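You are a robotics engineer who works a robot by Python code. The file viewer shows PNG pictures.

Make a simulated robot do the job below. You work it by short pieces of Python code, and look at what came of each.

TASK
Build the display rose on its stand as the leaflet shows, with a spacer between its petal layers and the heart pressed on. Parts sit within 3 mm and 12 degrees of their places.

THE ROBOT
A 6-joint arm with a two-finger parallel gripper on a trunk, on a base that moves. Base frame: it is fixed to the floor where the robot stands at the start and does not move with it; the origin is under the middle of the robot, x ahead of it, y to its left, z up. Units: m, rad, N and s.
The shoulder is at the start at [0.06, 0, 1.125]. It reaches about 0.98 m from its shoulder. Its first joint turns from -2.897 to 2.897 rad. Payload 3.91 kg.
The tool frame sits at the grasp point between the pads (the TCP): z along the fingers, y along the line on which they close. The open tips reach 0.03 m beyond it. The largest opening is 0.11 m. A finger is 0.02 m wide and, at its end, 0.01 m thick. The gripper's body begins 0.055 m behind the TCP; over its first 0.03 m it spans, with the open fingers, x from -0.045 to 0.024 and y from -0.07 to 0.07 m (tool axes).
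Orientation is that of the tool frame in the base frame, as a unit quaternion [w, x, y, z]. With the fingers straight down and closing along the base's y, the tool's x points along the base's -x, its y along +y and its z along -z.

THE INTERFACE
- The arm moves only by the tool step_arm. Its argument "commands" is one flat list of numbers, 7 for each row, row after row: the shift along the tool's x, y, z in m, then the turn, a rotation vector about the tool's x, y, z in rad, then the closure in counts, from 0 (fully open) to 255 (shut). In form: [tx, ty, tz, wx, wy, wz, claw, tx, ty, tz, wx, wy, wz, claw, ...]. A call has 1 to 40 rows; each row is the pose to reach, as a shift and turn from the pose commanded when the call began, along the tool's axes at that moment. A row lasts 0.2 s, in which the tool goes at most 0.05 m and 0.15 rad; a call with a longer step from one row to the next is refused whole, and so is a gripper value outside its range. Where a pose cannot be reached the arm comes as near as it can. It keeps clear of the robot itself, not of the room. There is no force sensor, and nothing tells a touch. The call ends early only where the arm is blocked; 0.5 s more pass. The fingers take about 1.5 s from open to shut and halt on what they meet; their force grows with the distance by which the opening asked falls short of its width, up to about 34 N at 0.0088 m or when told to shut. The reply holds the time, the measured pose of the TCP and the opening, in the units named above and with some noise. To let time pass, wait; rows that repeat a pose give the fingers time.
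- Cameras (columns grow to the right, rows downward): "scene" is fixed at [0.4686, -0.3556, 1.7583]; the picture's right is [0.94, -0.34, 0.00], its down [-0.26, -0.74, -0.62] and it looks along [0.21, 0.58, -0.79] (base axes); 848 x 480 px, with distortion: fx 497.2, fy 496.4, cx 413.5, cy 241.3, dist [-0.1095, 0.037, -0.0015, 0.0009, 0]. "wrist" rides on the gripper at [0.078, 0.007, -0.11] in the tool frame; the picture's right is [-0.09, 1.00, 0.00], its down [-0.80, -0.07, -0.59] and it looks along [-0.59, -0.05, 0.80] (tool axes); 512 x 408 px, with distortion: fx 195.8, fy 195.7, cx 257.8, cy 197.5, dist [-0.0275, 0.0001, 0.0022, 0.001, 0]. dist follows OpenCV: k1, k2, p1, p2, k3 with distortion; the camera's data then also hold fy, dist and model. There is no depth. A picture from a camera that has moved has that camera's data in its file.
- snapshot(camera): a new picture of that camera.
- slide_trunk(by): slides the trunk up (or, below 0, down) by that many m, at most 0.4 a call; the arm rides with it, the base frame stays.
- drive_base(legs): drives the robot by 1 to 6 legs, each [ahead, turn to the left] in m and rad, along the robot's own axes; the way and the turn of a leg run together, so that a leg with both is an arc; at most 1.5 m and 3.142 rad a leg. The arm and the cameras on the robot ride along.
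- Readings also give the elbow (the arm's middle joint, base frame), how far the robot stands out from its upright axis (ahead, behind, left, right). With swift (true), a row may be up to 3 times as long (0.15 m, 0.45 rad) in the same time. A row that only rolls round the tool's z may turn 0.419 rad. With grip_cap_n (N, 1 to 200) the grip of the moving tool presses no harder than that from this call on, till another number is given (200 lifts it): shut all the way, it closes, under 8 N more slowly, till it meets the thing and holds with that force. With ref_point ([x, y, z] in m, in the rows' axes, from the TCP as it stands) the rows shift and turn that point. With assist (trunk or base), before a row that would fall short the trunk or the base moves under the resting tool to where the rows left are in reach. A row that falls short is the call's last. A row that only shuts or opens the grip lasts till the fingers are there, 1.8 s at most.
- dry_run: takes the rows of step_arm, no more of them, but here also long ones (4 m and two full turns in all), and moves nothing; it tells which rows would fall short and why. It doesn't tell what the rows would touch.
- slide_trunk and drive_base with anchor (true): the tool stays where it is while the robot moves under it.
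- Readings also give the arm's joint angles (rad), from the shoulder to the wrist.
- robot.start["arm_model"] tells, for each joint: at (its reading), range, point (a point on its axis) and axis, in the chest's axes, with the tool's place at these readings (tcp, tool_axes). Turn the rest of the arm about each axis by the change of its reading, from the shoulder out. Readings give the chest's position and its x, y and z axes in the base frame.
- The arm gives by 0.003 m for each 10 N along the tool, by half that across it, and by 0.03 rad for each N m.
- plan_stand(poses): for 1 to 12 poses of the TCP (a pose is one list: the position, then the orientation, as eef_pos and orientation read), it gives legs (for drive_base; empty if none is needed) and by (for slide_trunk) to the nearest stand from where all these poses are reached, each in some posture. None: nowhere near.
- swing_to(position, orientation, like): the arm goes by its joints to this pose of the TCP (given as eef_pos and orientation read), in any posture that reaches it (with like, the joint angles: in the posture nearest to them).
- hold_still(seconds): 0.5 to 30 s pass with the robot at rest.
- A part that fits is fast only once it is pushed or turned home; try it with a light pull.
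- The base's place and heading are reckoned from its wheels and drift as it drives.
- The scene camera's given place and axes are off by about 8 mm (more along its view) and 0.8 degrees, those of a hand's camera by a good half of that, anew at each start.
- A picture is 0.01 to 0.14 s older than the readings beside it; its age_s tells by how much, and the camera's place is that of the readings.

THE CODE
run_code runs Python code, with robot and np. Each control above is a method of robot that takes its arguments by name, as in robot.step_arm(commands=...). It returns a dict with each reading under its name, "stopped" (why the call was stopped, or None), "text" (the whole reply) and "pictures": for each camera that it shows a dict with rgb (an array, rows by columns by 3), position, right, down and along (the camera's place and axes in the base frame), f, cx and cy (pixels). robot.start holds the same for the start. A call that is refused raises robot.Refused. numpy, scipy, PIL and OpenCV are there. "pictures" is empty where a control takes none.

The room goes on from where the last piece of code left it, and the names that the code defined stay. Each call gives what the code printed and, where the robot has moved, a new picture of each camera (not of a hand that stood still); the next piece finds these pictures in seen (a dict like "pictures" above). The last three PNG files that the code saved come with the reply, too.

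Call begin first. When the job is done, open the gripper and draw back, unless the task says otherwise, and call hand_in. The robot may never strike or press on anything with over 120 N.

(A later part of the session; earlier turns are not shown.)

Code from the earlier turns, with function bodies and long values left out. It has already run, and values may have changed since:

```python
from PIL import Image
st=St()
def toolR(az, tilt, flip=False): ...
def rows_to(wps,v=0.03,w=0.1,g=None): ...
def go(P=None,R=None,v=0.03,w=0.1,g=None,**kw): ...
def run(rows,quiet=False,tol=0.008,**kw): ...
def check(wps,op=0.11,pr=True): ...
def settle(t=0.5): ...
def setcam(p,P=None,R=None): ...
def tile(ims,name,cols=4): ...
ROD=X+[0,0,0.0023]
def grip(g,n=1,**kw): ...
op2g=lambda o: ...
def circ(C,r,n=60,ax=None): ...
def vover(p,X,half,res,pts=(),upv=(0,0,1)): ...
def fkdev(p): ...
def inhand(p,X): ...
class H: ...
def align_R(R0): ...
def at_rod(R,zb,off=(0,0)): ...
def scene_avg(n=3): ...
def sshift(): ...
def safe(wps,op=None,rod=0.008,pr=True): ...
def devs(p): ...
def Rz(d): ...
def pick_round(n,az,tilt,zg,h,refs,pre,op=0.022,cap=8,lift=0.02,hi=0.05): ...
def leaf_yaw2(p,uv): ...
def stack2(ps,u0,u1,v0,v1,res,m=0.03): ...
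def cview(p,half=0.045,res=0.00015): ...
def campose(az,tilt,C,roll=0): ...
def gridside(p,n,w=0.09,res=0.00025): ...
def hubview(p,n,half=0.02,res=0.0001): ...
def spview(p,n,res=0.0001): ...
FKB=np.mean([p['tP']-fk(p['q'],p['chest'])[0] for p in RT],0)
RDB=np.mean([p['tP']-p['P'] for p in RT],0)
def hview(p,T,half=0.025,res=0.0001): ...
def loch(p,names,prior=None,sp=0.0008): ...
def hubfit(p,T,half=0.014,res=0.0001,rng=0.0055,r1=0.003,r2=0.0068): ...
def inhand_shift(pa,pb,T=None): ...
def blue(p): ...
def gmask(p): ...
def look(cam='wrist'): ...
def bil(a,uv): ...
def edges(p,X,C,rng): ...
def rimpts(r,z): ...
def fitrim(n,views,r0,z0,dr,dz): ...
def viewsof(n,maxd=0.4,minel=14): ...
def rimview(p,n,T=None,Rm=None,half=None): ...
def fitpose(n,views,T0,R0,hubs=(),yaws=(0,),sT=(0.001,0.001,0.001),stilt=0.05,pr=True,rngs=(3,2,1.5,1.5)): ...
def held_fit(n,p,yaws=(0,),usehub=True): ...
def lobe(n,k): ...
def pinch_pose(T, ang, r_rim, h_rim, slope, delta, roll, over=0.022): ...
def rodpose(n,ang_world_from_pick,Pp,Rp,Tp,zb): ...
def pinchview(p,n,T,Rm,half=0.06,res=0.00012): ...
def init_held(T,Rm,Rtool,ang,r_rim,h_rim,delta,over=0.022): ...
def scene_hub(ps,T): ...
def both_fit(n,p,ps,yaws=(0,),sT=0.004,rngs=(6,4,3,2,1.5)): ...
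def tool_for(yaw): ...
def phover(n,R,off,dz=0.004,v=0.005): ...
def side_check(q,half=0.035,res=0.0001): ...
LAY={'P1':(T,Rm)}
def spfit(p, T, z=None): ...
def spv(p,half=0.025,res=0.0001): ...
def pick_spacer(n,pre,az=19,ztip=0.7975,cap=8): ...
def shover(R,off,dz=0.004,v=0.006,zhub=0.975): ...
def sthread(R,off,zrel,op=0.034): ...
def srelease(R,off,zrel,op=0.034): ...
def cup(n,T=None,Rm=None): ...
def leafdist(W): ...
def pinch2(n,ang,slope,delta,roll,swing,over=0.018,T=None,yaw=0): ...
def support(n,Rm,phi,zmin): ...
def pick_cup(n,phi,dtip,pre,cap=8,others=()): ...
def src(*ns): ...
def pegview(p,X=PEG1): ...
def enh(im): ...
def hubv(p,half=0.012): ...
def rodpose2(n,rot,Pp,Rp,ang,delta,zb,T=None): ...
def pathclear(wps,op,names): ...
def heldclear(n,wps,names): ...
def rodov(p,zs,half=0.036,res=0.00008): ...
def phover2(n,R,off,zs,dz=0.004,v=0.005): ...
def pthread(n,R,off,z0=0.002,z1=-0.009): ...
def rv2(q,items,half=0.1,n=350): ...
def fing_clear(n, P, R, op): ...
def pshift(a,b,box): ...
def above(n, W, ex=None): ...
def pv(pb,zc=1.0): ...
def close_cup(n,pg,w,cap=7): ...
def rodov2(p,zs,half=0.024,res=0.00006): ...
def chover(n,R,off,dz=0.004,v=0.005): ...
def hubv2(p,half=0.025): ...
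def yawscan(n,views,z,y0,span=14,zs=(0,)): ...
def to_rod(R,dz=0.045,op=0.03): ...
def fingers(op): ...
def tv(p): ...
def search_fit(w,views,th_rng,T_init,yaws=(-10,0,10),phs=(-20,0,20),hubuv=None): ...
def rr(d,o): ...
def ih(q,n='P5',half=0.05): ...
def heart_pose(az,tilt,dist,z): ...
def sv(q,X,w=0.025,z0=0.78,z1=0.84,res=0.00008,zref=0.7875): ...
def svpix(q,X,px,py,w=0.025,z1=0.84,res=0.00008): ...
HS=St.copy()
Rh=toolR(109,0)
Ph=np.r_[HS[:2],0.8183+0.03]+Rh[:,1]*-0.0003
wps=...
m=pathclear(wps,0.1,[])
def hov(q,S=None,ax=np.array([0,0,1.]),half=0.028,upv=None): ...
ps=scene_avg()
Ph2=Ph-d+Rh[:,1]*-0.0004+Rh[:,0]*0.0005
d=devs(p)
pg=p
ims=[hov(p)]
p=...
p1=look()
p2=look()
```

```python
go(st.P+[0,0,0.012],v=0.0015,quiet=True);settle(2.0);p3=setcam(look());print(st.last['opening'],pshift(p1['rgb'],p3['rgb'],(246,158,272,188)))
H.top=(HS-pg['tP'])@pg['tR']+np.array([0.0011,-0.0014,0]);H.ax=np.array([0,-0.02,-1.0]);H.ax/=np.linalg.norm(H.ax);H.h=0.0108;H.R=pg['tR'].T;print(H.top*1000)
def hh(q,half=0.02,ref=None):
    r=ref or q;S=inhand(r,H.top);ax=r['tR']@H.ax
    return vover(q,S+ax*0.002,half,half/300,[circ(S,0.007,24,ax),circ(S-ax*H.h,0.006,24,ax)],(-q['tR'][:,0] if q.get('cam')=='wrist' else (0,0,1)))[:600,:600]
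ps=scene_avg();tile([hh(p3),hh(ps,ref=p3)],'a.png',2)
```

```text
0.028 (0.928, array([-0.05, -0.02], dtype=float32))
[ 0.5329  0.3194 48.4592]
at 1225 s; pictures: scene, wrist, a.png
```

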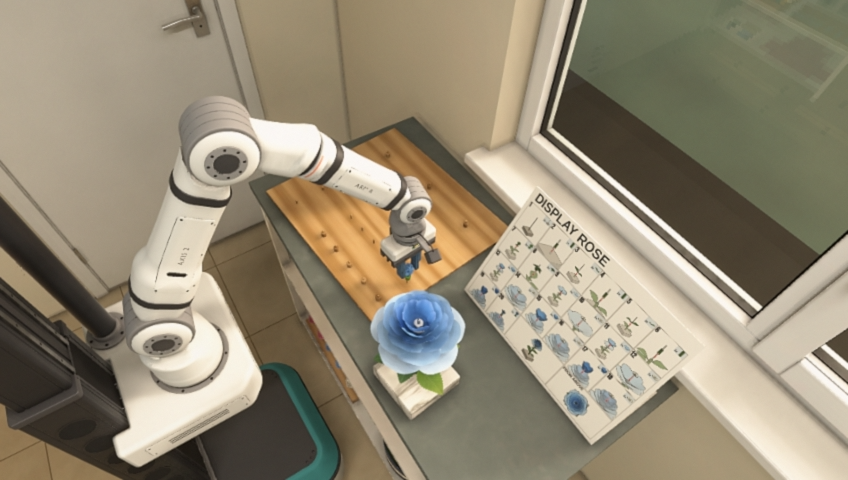

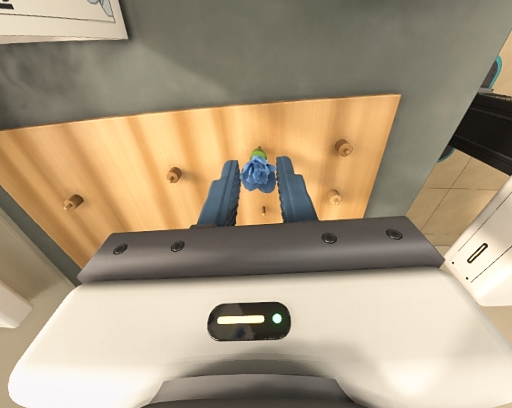

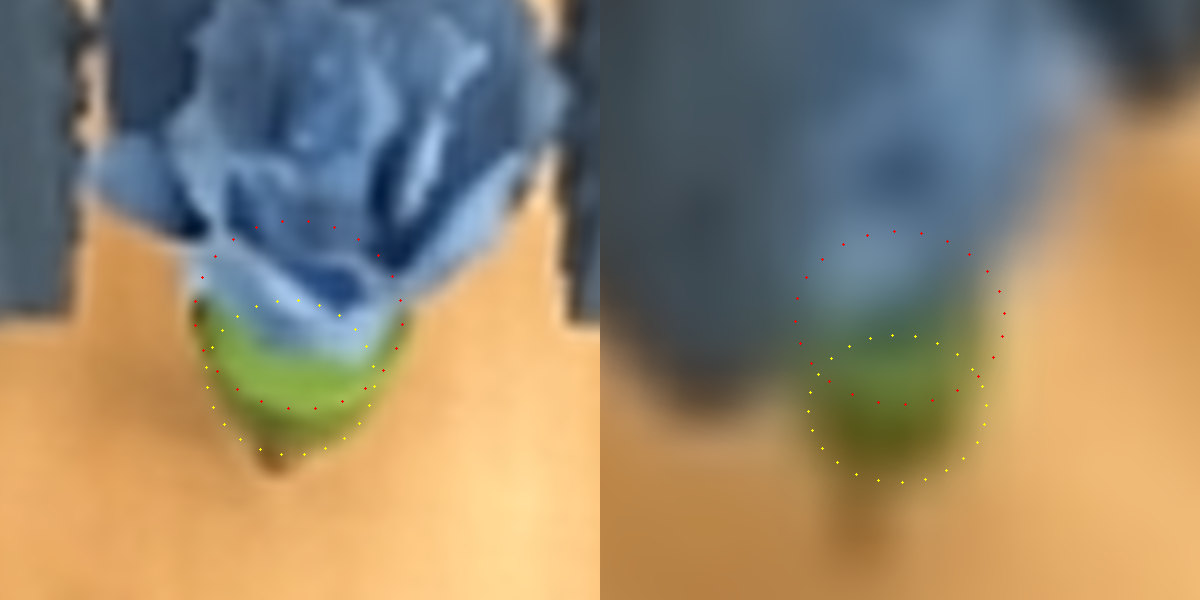

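```python
Rr=align_R(Rh);Pv=at_rod(Rr,ROD[2]+0.036)-Rr[:,0]*0.012
wps=[(np.r_[st.P[:2],0.95],Rr),([0.68,0.235,1.15],Rr),(Pv+[0,0,0.02],Rr),(Pv,Rr)]
check(wps+[(at_rod(Rr,1.025),Rr)],0.028);safe(wps);m=pathclear(wps,0.028,[]);assert m['rose']>0.02 and m['leaf']>0.03
run(rows_to(wps,0.015,0.05),quiet=True);settle(1.0);p=setcam(look());devs(p);ps=scene_avg(5);print(st.last['opening'],pshift(p1['rgb'],p['rgb'],(246,158,272,188)))
tile([hh(p),hh(ps,ref=p)],'a.png',2)
def rodov3(p,zs=1.025,half=0.02):
    return vover(p,np.r_[ROD[:2],1.03],half,half/300,[np.vstack([circ(ROD-[0,0,0.0023],0.0023,12),circ(np.r_[ROD[:2],zs],0.0023,8),circ(np.r_[ROD[:2],zs],0.0072,24)])],(-p['tR'][:,0] if p.get('cam')=='wrist' else (0,0,1)))[:600,:600]
tile([rodov3(p),rodov3(ps)],'b.png',2)
```

```text
{'body_rod': 0.104, 'body_z': 0.947, 'fing_rod': 0.023, 'fing_z': 0.863, 'arm_rod': 0.179, 'dq': np.float64(0.08), 'err': np.float64(0.0), 'j6': np.float64(0.82)} [ 0.65  0.16  0.    1.7   0.01  1.26 -2.31]
{'body_rod': 0.131, 'body_z': 0.947, 'fing_rod': 0.066, 'fing_z': 0.863, 'arm_rod': 0.179, 'dq': np.float64(0.08), 'err': np.float64(0.0), 'j6': np.float64(0.82)} [ 0.63  0.13  0.    1.62  0.01  1.38 -2.29]
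{'heart': 0.019, 'rose': 0.042, 'leaf': 0.11}
dev fk [ 0.6  0.8 -0.2] read [-0.1  1.8 -1.1]
0.028 (0.847, array([ 0.05, -0.01], dtype=float32))
at 1233 s; pictures: scene, wrist, a.png, b.png
```

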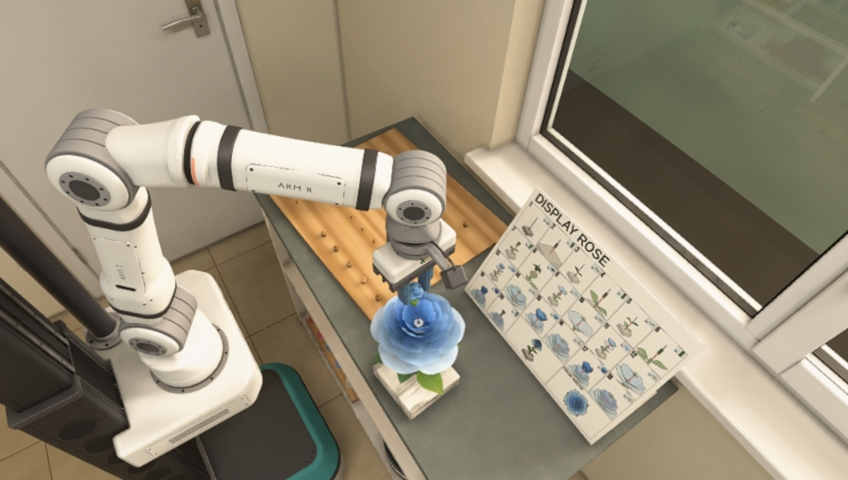

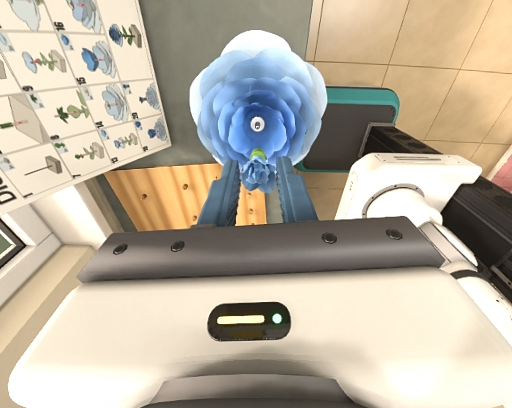

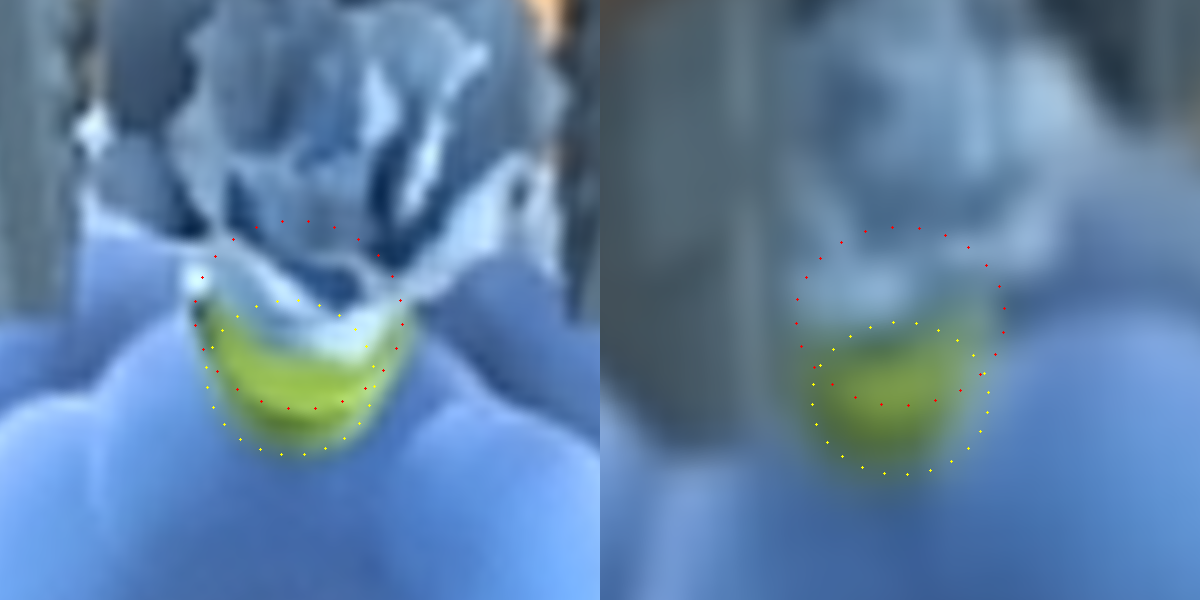

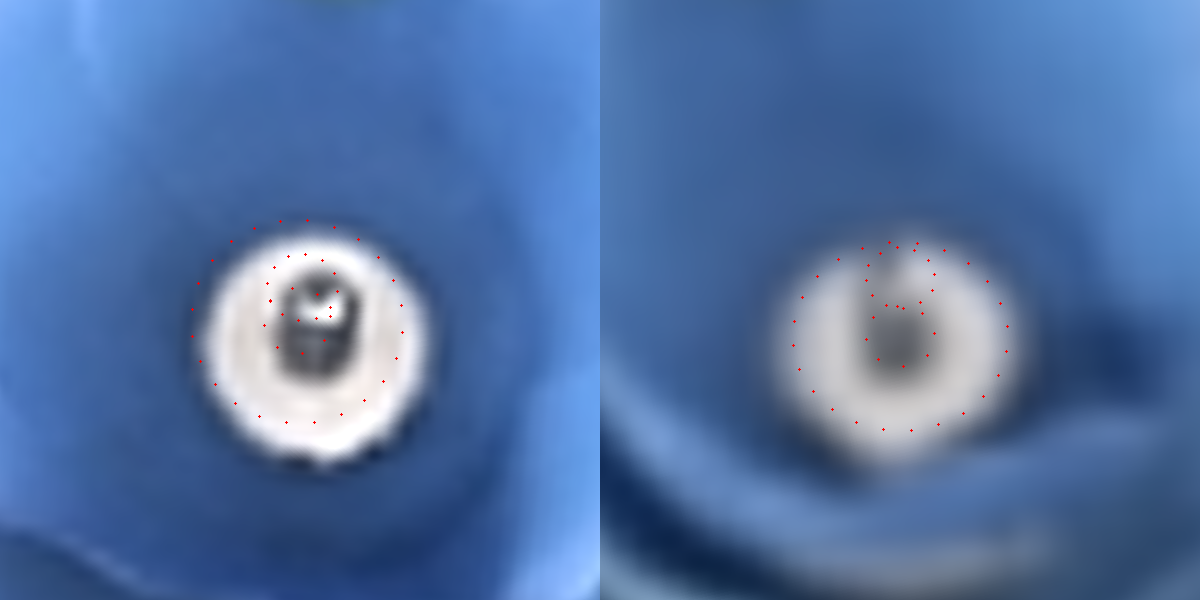

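```python
off=np.array([0.0011,-0.0005])
def hhover(dz,v=0.004):
    go(at_rod(Rr,ROD[2]+dz,off),Rr,v=v,quiet=True);settle(1.0);p=setcam(look());devs(p);ps=scene_avg(5);zb=ROD[2]+dz;print(st.last['opening'],pshift(p1['rgb'],p['rgb'],(246,158,272,188)))
    C=np.r_[ROD[:2],zb];ims=[]
    for q in (p,ps):
        ims.append(vover(q,C+[0,0,0.002],0.02,0.02/350,[np.vstack([circ(C+[0,0,H.h],0.007,24),circ(C,0.006,24)]),np.vstack([circ(np.r_[ROD[:2],1.025],0.0072,24),circ(ROD-[0,0,0.0023],0.0023,10)])],(-q['tR'][:,0] if q.get('cam')=='wrist' else (0,0,1)))[:700,:700])
    tile(ims,'a.png',2);return p,ps
go(at_rod(Rr,ROD[2]+0.036,off),v=0.006,quiet=True);p,ps=hhover(0.008)
```

```text
dev fk [ 1.3 -0.2  0.9] read [ 0.4  1.4 -0.6]
0.028 (0.822, array([0.11, 0.18], dtype=float32))
at 1237 s; pictures: scene, wrist, a.png
```

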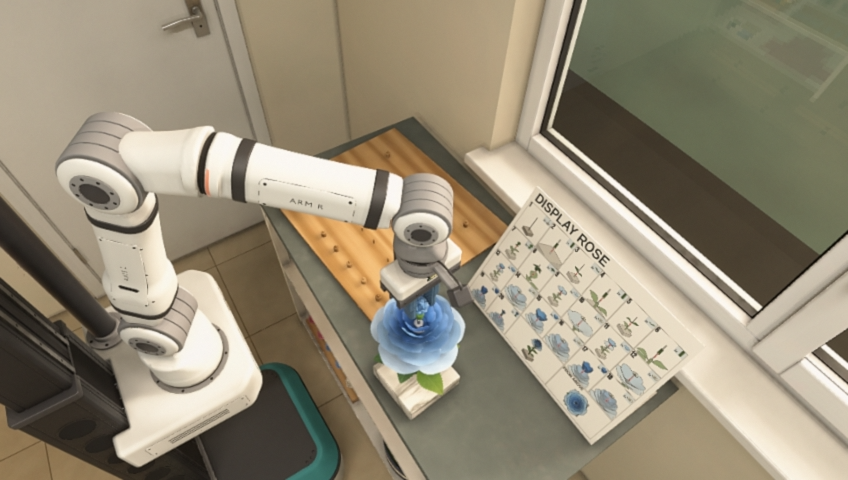

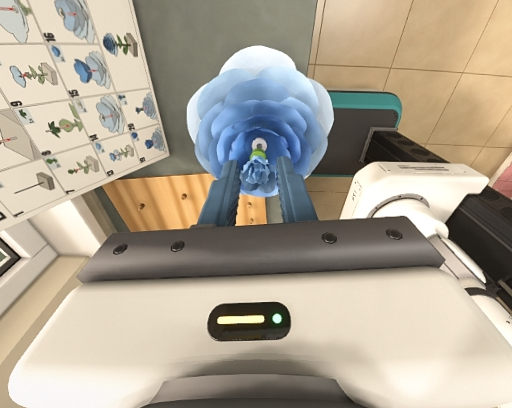

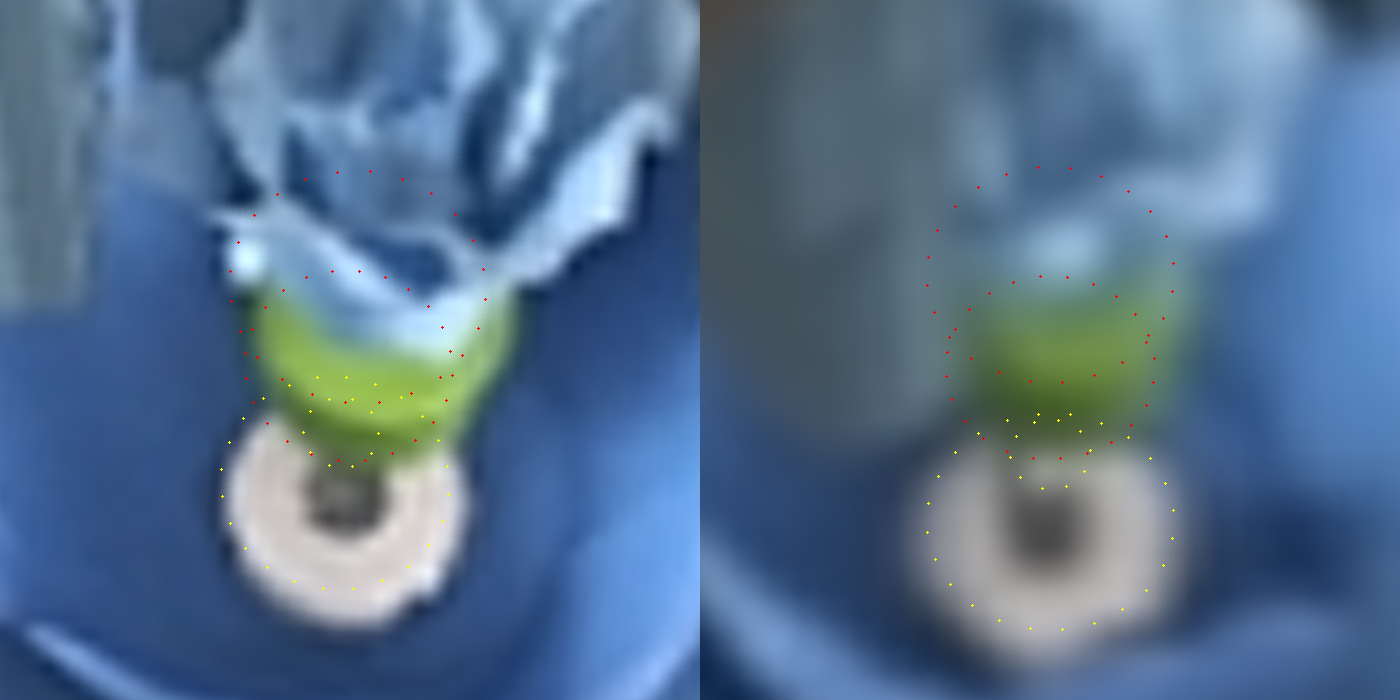

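```python
off=np.array([0.0006,-0.0008]);p,ps=hhover(0.0025,0.002)
```

```text
dev fk [ 1.1  0.4 -0.2] read [-0.1  0.6 -0.7]
0.028 (0.784, array([0.13, 0.22], dtype=float32))
at 1239 s; pictures: scene, wrist, a.png
```

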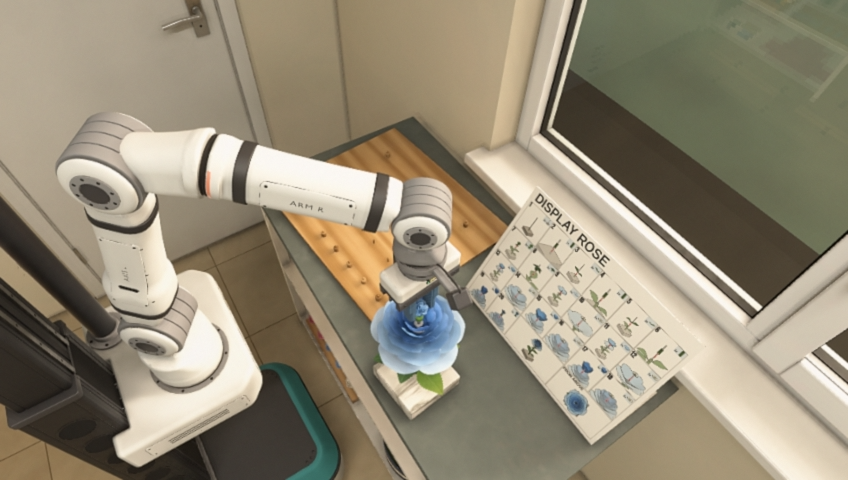

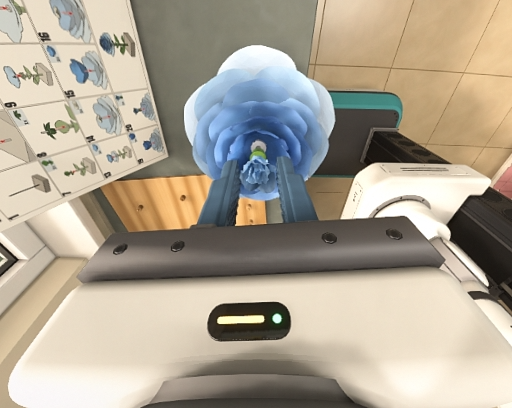

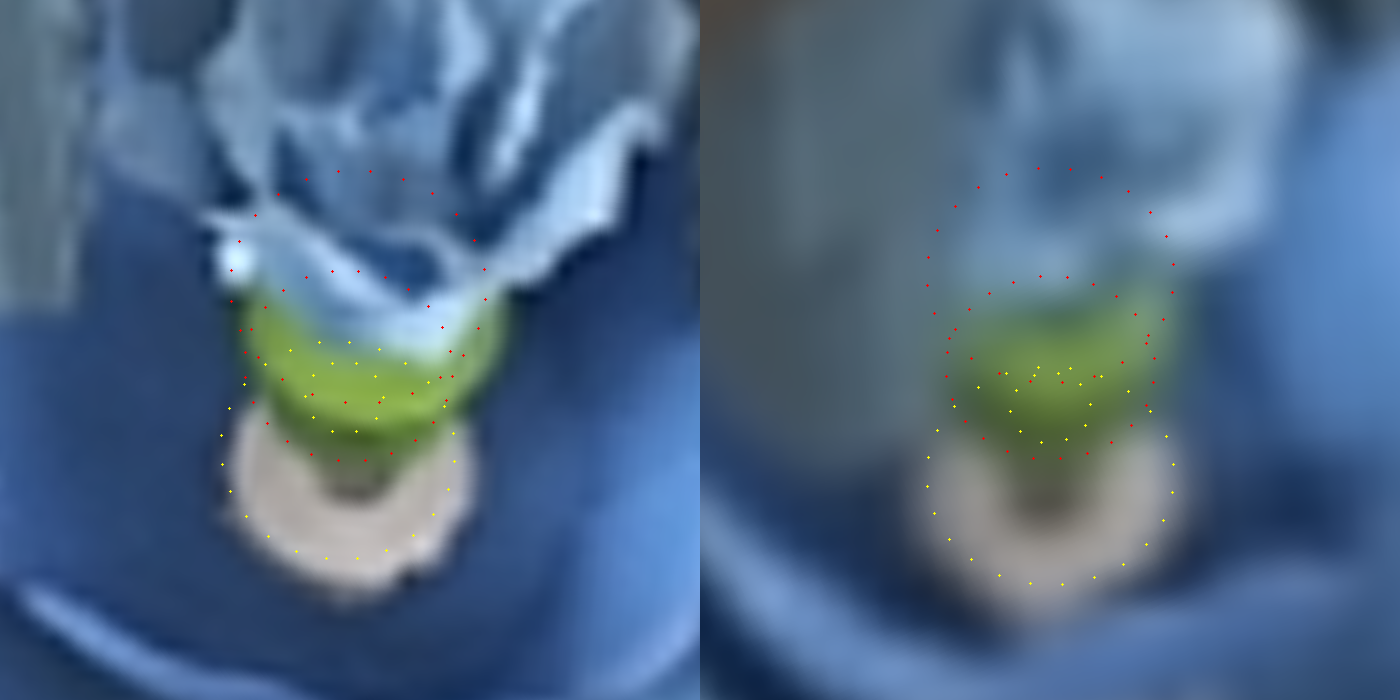

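```python
def zdev(n=3):
    v=[]
    for i in range(n):
        q=look();v.append(np.r_[fkdev(q)[:3]+FKB,q['P']-q['cP']+RDB])
    return (np.mean(v,0)*1000).round(1)
ims=[]
for dz in (-0.001,-0.003,-0.005):
    go(at_rod(Rr,ROD[2]+dz,off),Rr,v=0.001,quiet=True);settle(0.6);q=setcam(look());sh=pshift(p['rgb'],q['rgb'],(246,158,272,188));print(dz,zdev(),st.last['opening'],sh);ims.append(hh(q))
    if np.abs(sh[1]).max()>0.8: break
tile(ims,'a.png',3);print(sshift());Image.fromarray(rv2(q,[('P6',LAY['P6']),('P5',LAY['P5'])],0.06)).save('b.png')
```

```text
-0.001 [ 0.9  0.5 -0.2  0.1  0.5 -1.2] 0.028 (0.998, array([0.01, 0.01], dtype=float32))
-0.003 [ 1.   0.4  0.8  1.1  0.8 -0.6] 0.028 (0.996, array([-0.02,  0.02], dtype=float32))
-0.005 [ 0.9  0.2  0.5  0.9 -0.1  1.8] 0.028 (0.997, array([0.01, 0.01], dtype=float32))
[(0.86, [0.12, 1.31]), (1.0, [0.12, 0.04]), (1.0, [-0.05, 0.05])]
at 1244 s; pictures: scene, wrist, a.png, b.png
```

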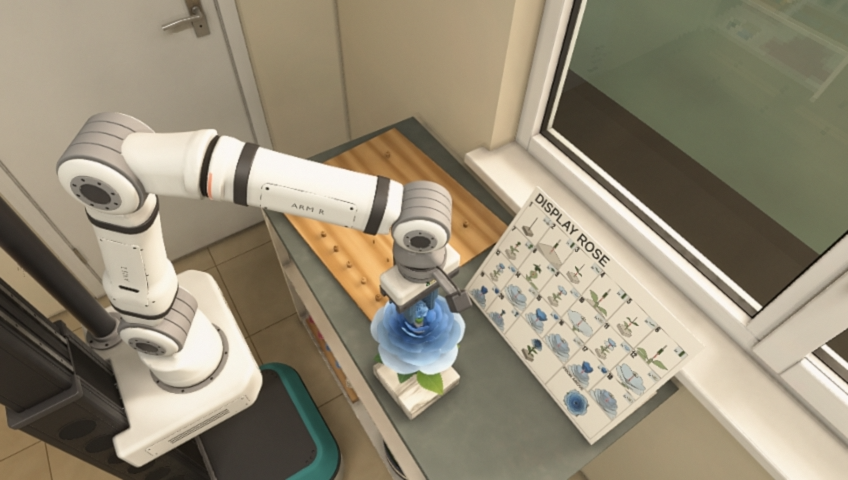

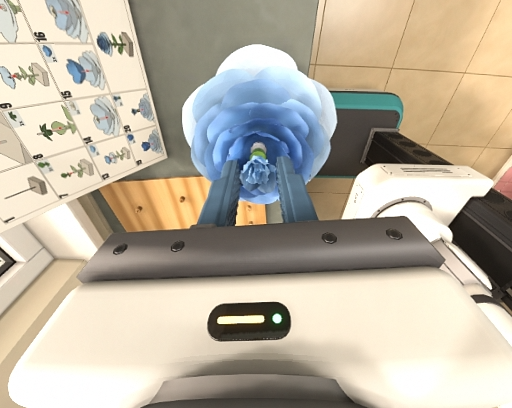

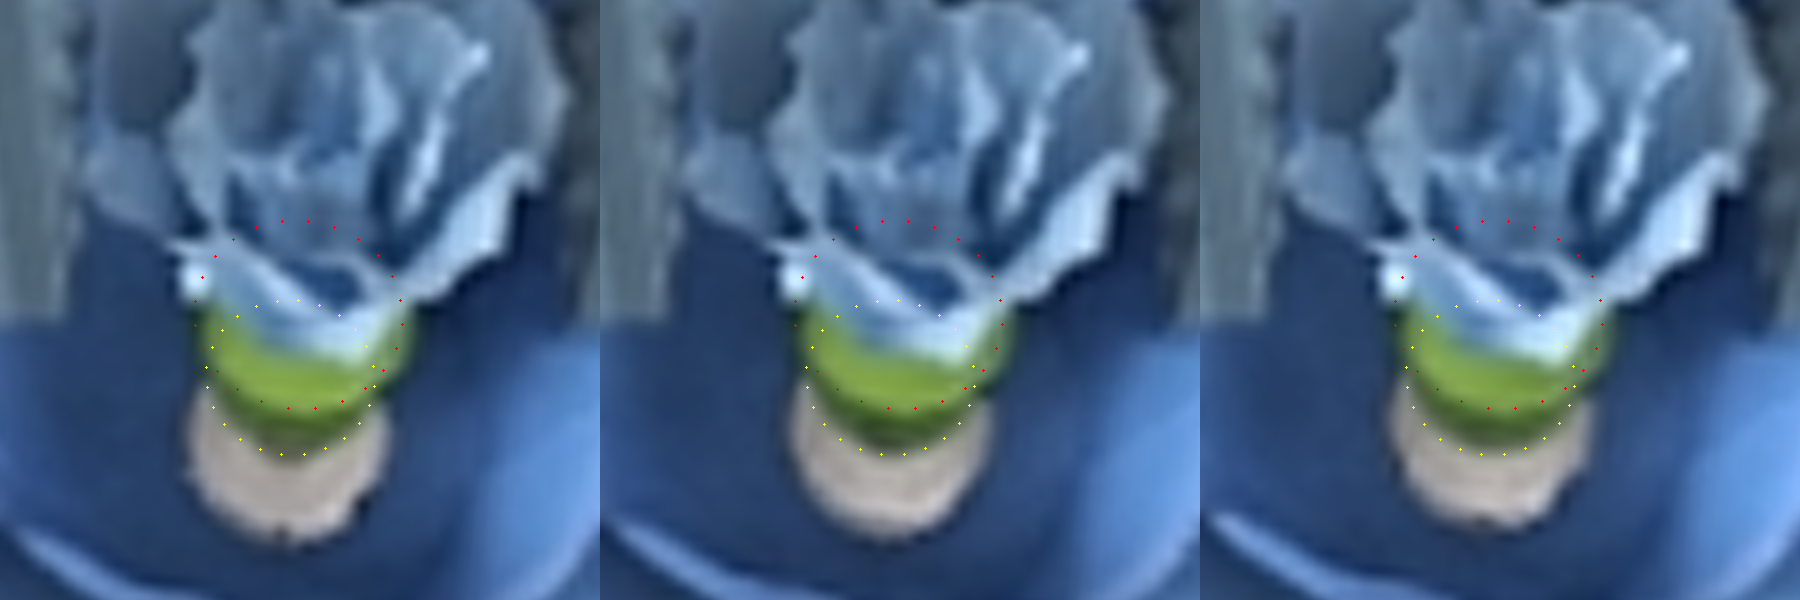

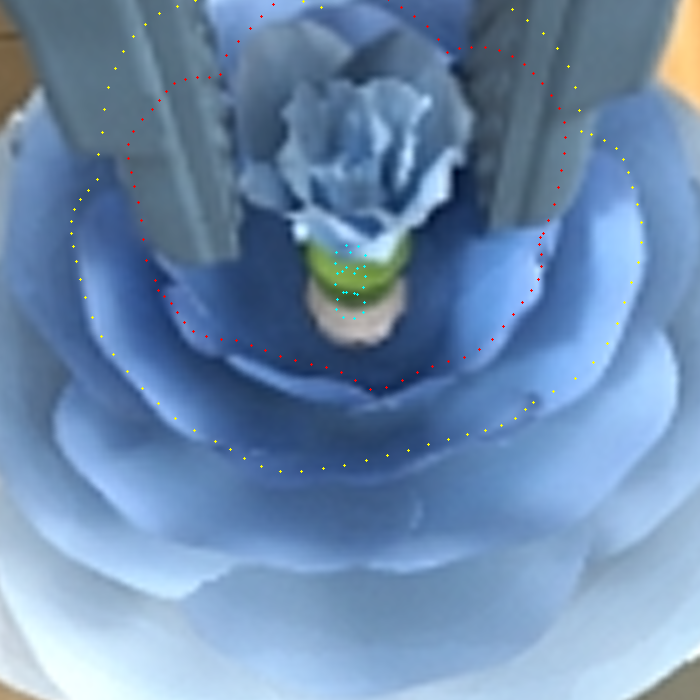

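```python
pheld=q;Pheld=st.P.copy()
grip(op2g(0.036));settle(0.8);pc=setcam(look());print(st.last['opening'],zdev(),pshift(pheld['rgb'],pc['rgb'],(246,158,272,188)))
go(st.P+[0,0,0.02],v=0.004,quiet=True);settle(0.8);pd=setcam(look());ps=scene_avg(5)
def hw(q,zb,half=0.03):
    C=np.r_[ROD[:2],zb]
    return vover(q,C+[0,0,0.02],half,half/300,[np.vstack([circ(C+[0,0,H.h],0.007,24),circ(C+[0,0,H.h+0.03],0.013,24)]),circ(np.r_[ROD[:2],1.025],0.0072,24)],(-q['tR'][:,0] if q.get('cam')=='wrist' else (0,0,1)))[:600,:600]
tile([hw(k,1.0304) for k in (pheld,pc,pd)],'a.png',3);Image.fromarray(hw(ps,1.0304)).save('b.png')
```

```text
0.0357 [ 2.1 -0.3  0.1  1.  -0.6 -1.4] (0.912, array([1.11, 1.43], dtype=float32))
at 1248 s; pictures: scene, wrist, a.png, b.png
```

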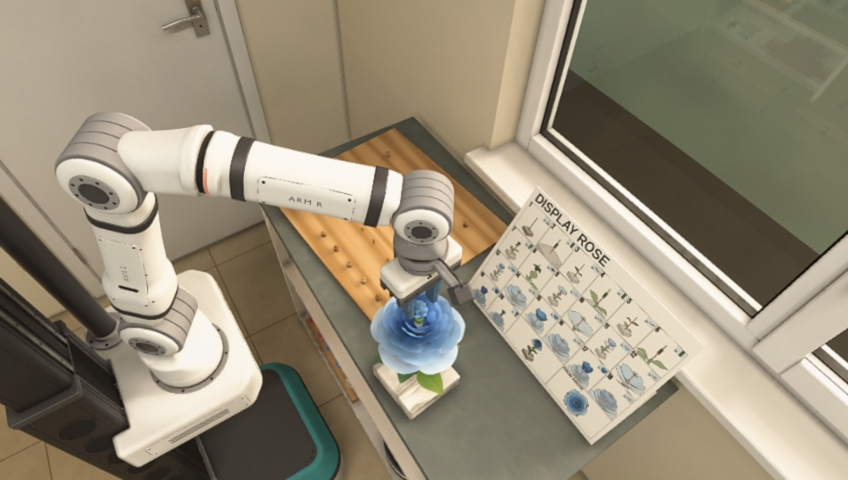

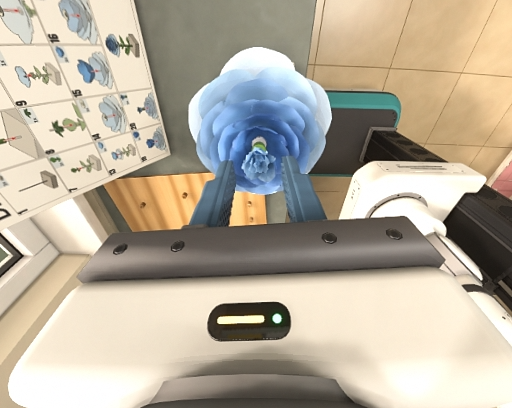

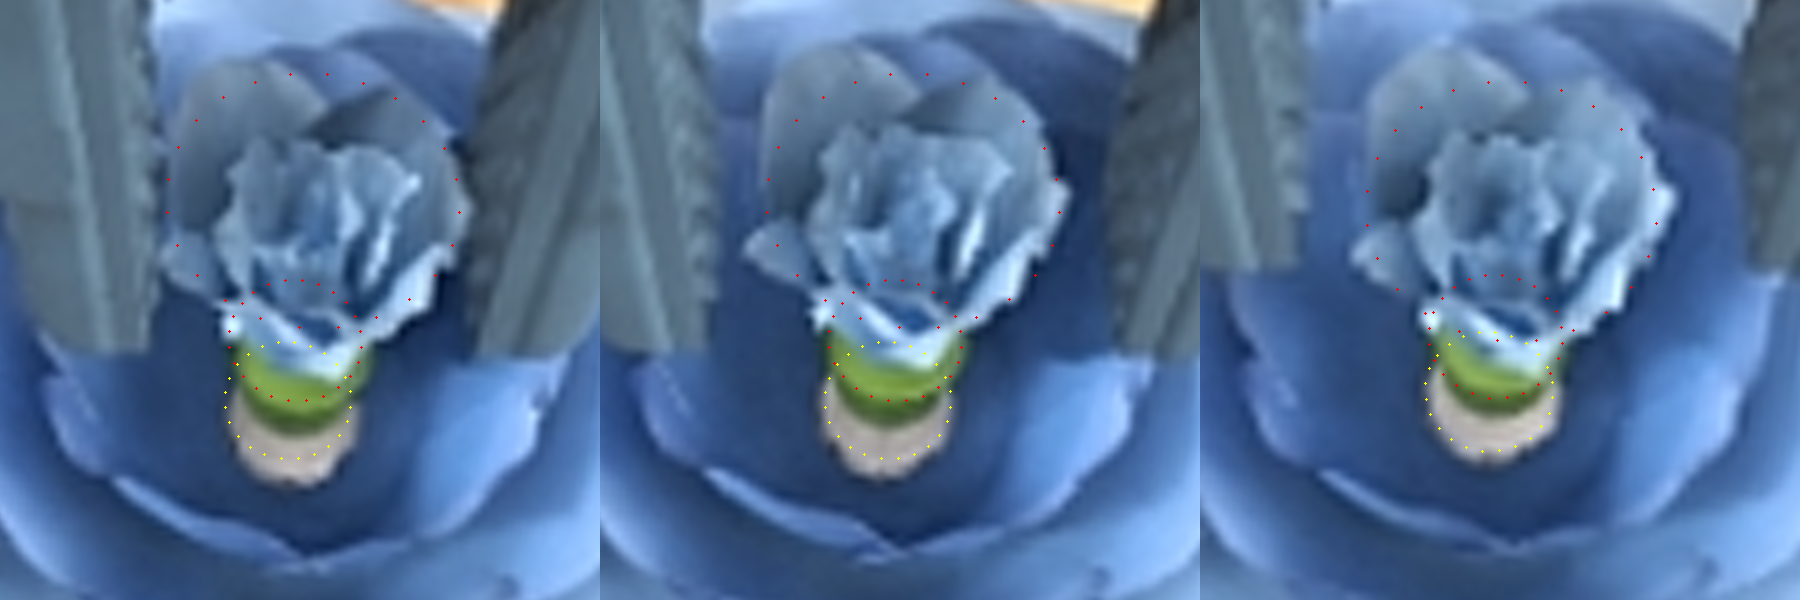

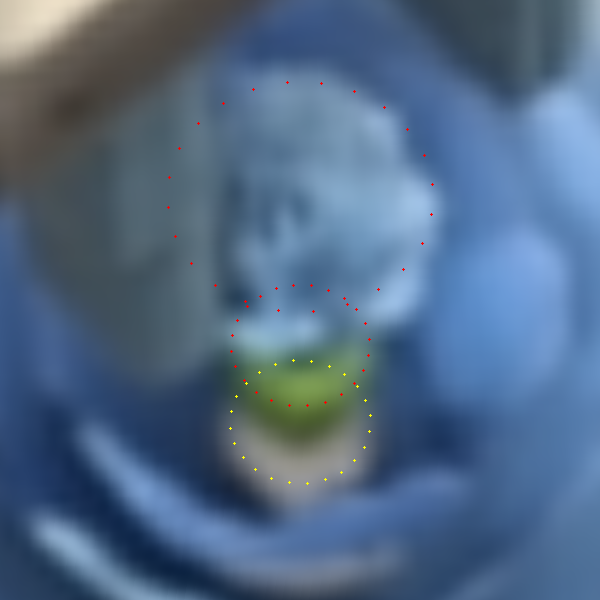

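```python
Rq=toolR(109,0);offp=np.array([0.0,0.0])
def tipP(z): return np.r_[ROD[:2]+offp,z+0.03]
go(tipP(1.086),Rq,v=0.004,quiet=True);grip(op2g(0.018),grip_cap_n=20);grip(255,grip_cap_n=20);settle(0.5);print(st.last['opening'])
def zread(n=4):
    v=[]
    for i in range(n): r=robot.hold_still(seconds=0.5);st.last=r;v.append(np.array(r['eef_pos'])-st.P+RDB)
    return (np.mean(v,0)*1000).round(1)
log=[]
for z in (1.080,1.077,1.075,1.073):
    go(tipP(z),Rq,v=0.001,quiet=True);e=zread();q=setcam(look());log.append((z,e,q));print(z,e,'tip at',round(z+e[2]/1000,4))
tile([hw(k,1.025) for _,_,k in log[1:]],'a.png',3)
```

```text
0.0
1.08 [ 1.5 -0.8 -0.5] tip at 1.0795
1.077 [ 0.8 -0.4  0.4] tip at 1.0774
1.075 [0.8 0.8 0.1] tip at 1.0751
1.073 [0.9 0.9 1.6] tip at 1.0746
at 1263 s; pictures: scene, wrist, a.png
```

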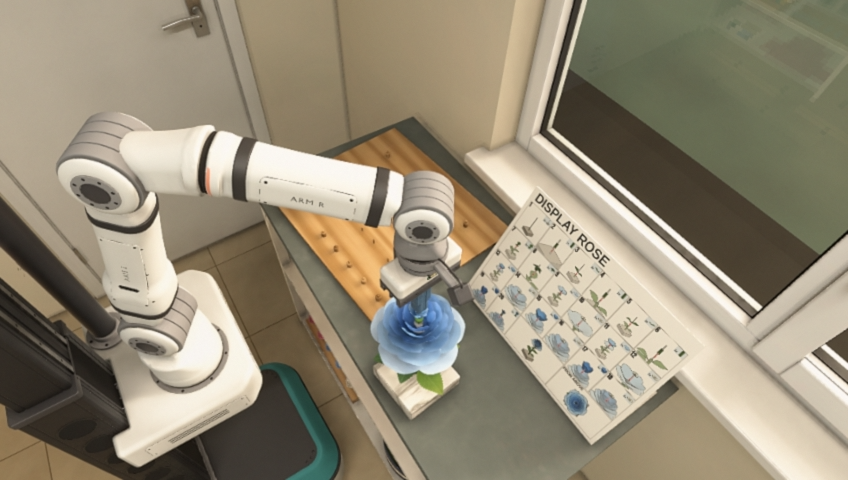

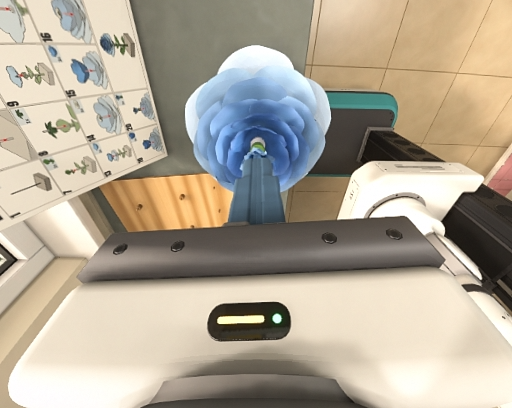

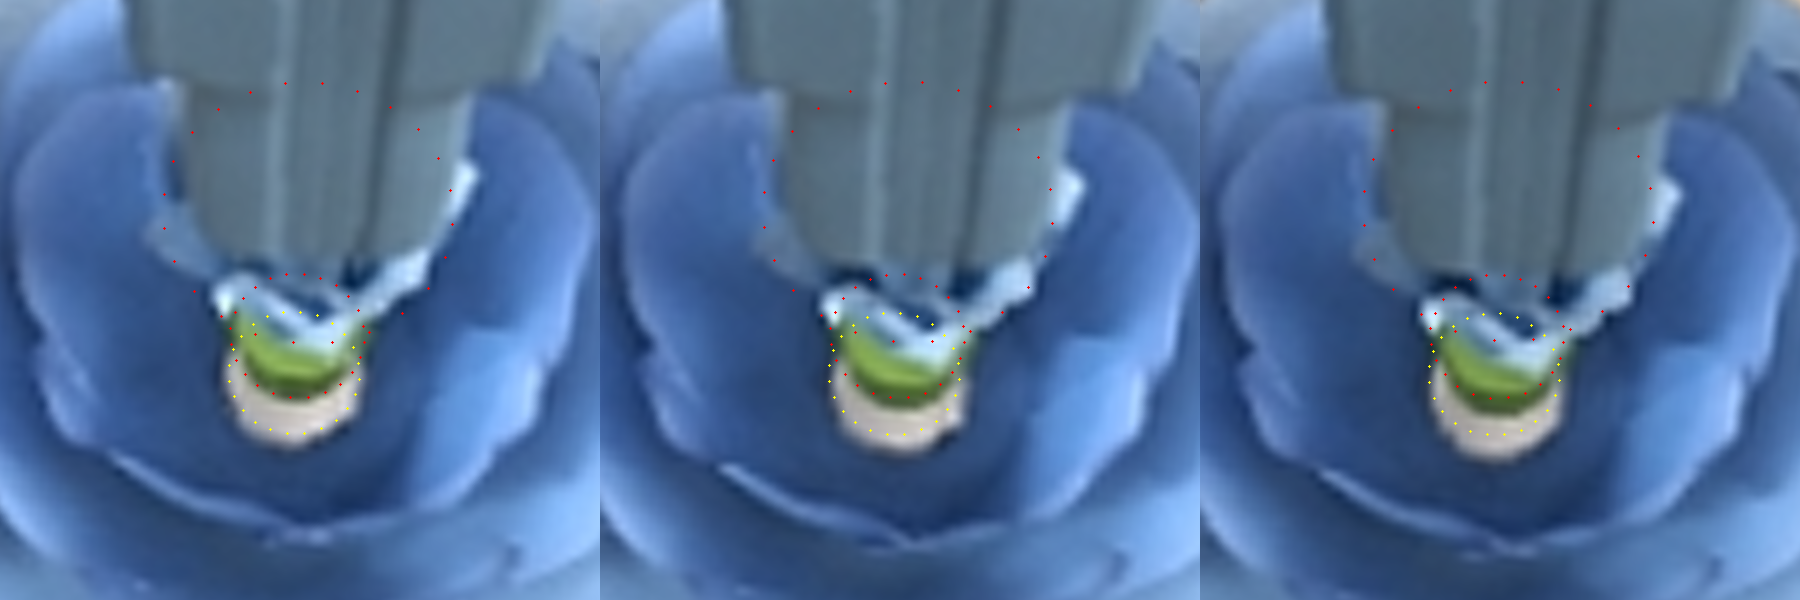

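```python
offp=np.array([-0.0003,-0.0003]);log2=[]
for z in (1.071,1.069,1.067,1.065,1.063,1.061):
    go(tipP(z),Rq,v=0.001,quiet=True,tol=0.013);e=zread(3);q=setcam(look());log2.append((z,e,q));print(z,e,'tip at',round(z+e[2]/1000,4),'force N',round(e[2]/0.3))
    if e[2]>6.5 or np.abs(e[:2]).max()>3: break
tile([hw(k,1.025) for _,_,k in log2],'a.png',3);print(sshift())
```

```text
1.071 [-0.2  1.2  2.2] tip at 1.0732 force N 7
1.069 [ 1.7 -0.1  3.7] tip at 1.0727 force N 12
1.067 [-0.3 -0.2  2.8] tip at 1.0698 force N 9
1.065 [0.7 1.1 3.3] tip at 1.0683 force N 11
1.063 [0.6 1.3 4.8] tip at 1.0678 force N 16
1.061 [0.3 1.4 5.9] tip at 1.0669 force N 20
[(0.85, [0.09, 1.57]), (0.99, [0.12, 0.04]), (1.0, [-0.07, 0.1])]
at 1277 s; pictures: scene, wrist, a.png
```

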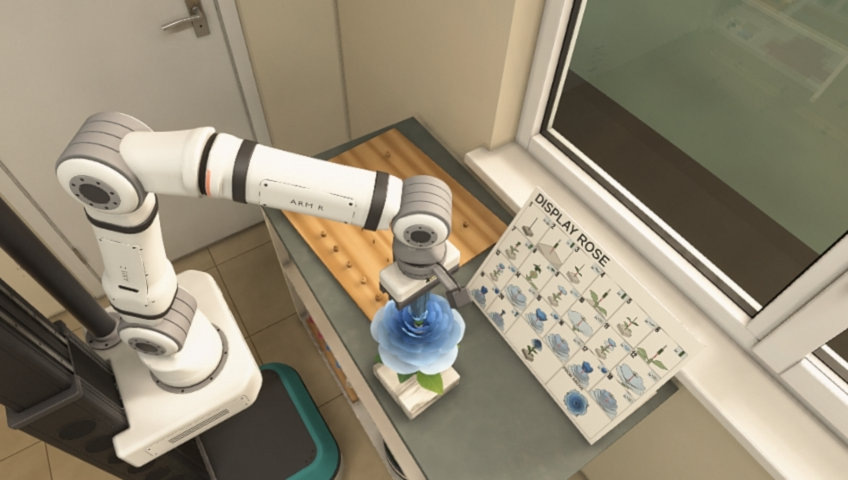

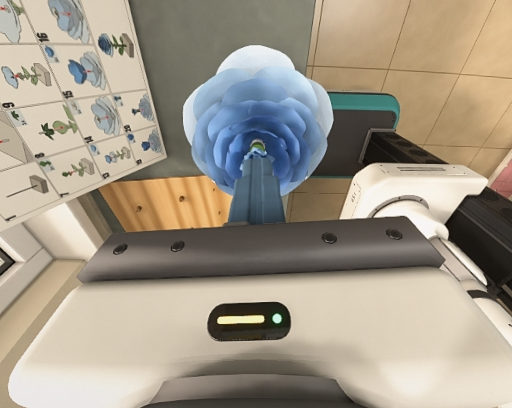

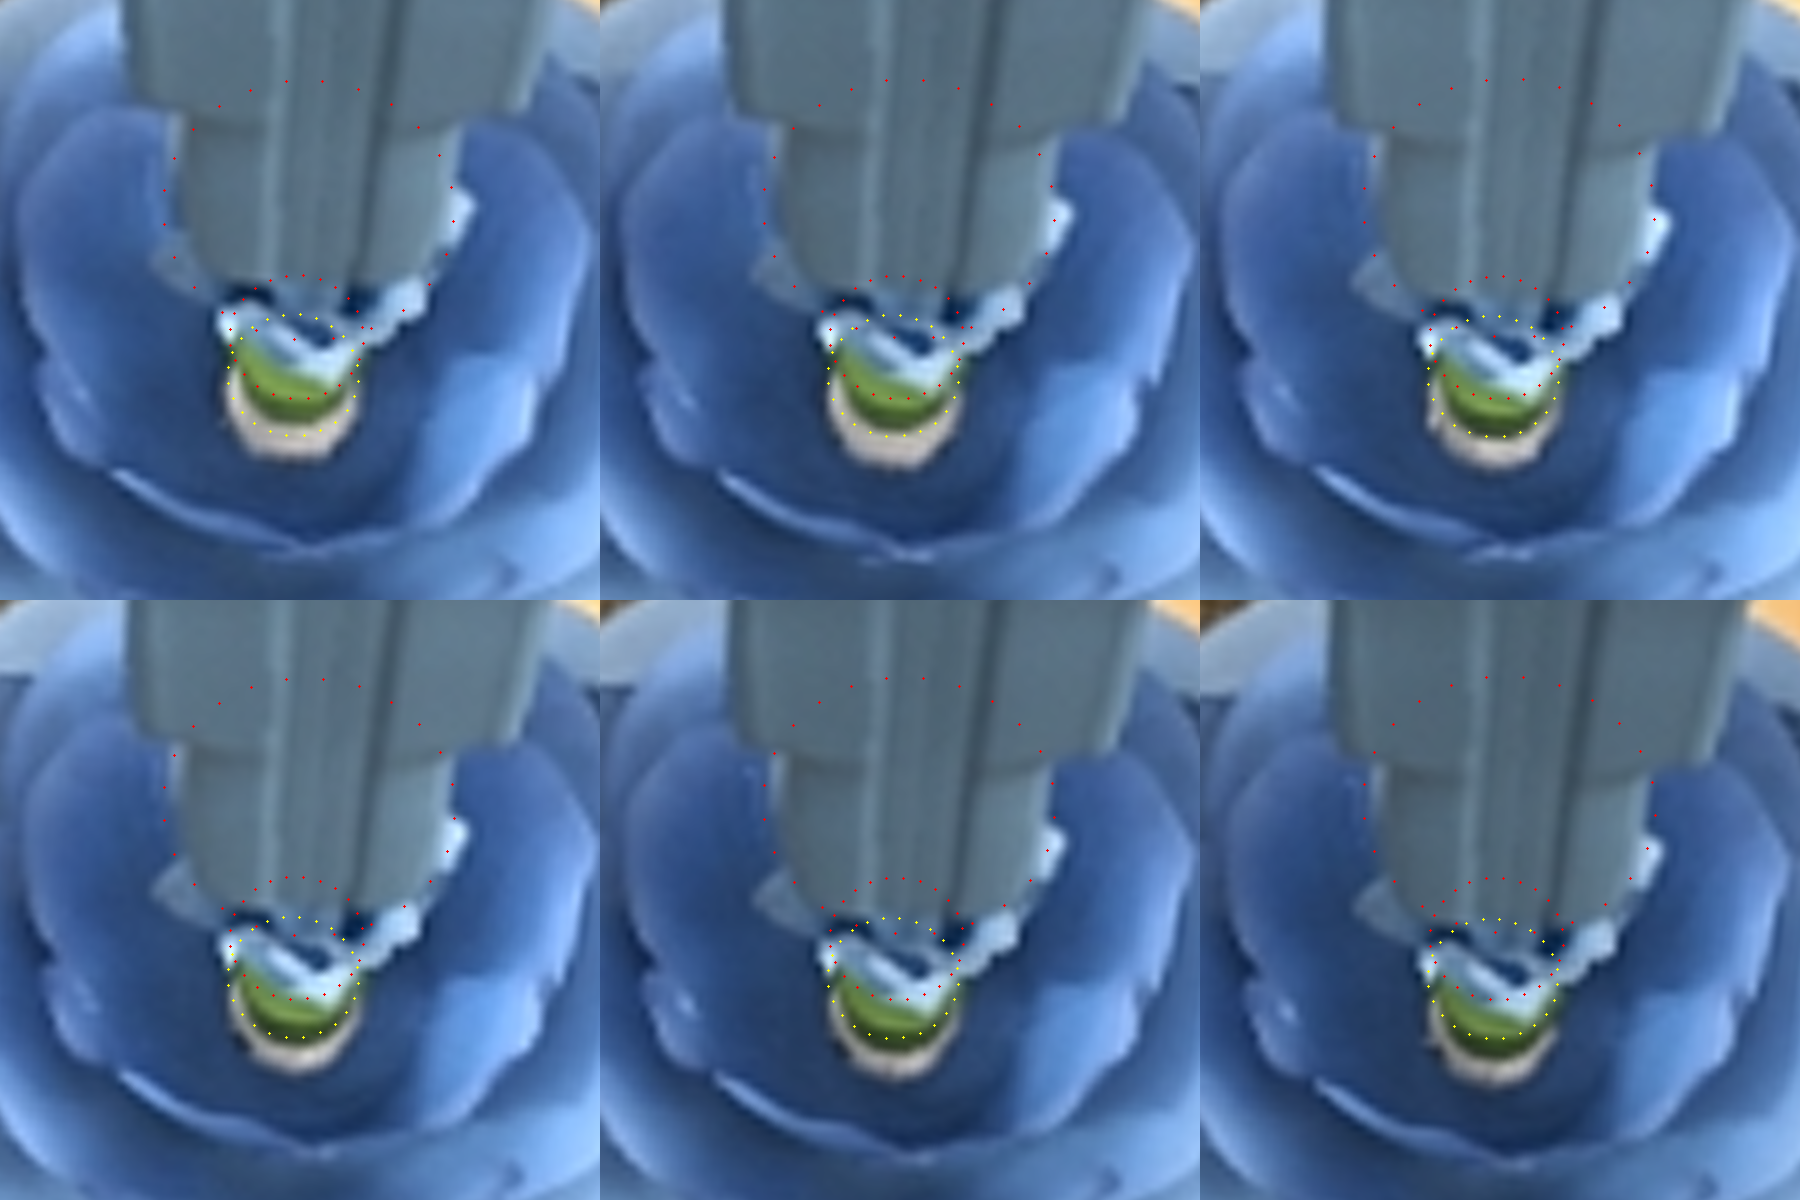

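```python
for z in (1.0595,1.058):
    go(tipP(z),Rq,v=0.001,quiet=True,tol=0.016);e=zread(4);q=setcam(look());log2.append((z,e,q));print(z,e,'tip at',round(z+e[2]/1000,4),'force N',round(e[2]/0.3))
def tvis(a,b):
    # image shift of the rose's near petals between two wrist pictures, px
    return pshift(a['rgb'],b['rgb'],(215,45,300,125))
for k in log2[1:]: print(k[0],tvis(log2[0][2],k[2]))
go(tipP(1.072),Rq,v=0.002,quiet=True,tol=0.016);go(tipP(1.09),Rq,v=0.005,quiet=True);grip(op2g(0.06));settle(0.8);pd2=setcam(look());ps=scene_avg(5);print(sshift())
tile([hw(pd,1.025),hw(pd2,1.025),hw(ps,1.025)],'a.png',3)
```

```text
1.0595 [0.6 1.4 7.3] tip at 1.0668 force N 24
1.058 [0.3 1.  8.7] tip at 1.0667 force N 29
1.069 (0.993, array([-0.3 ,  0.06], dtype=float32))
1.067 (0.982, array([-0.43, -0.06], dtype=float32))
1.065 (0.991, array([-0.5 , -0.21], dtype=float32))
1.063 (0.969, array([-0.47, -0.4 ], dtype=float32))
1.061 (0.975, array([-0.34, -0.4 ], dtype=float32))
1.0595 (0.986, array([-0.12, -0.3 ], dtype=float32))
1.058 (0.98, array([-0.33,  0.18], dtype=float32))
[(0.85, [0.13, 1.37]), (1.0, [0.1, 0.04]), (1.0, [-0.04, 0.05])]
at 1288 s; pictures: scene, wrist, a.png
```

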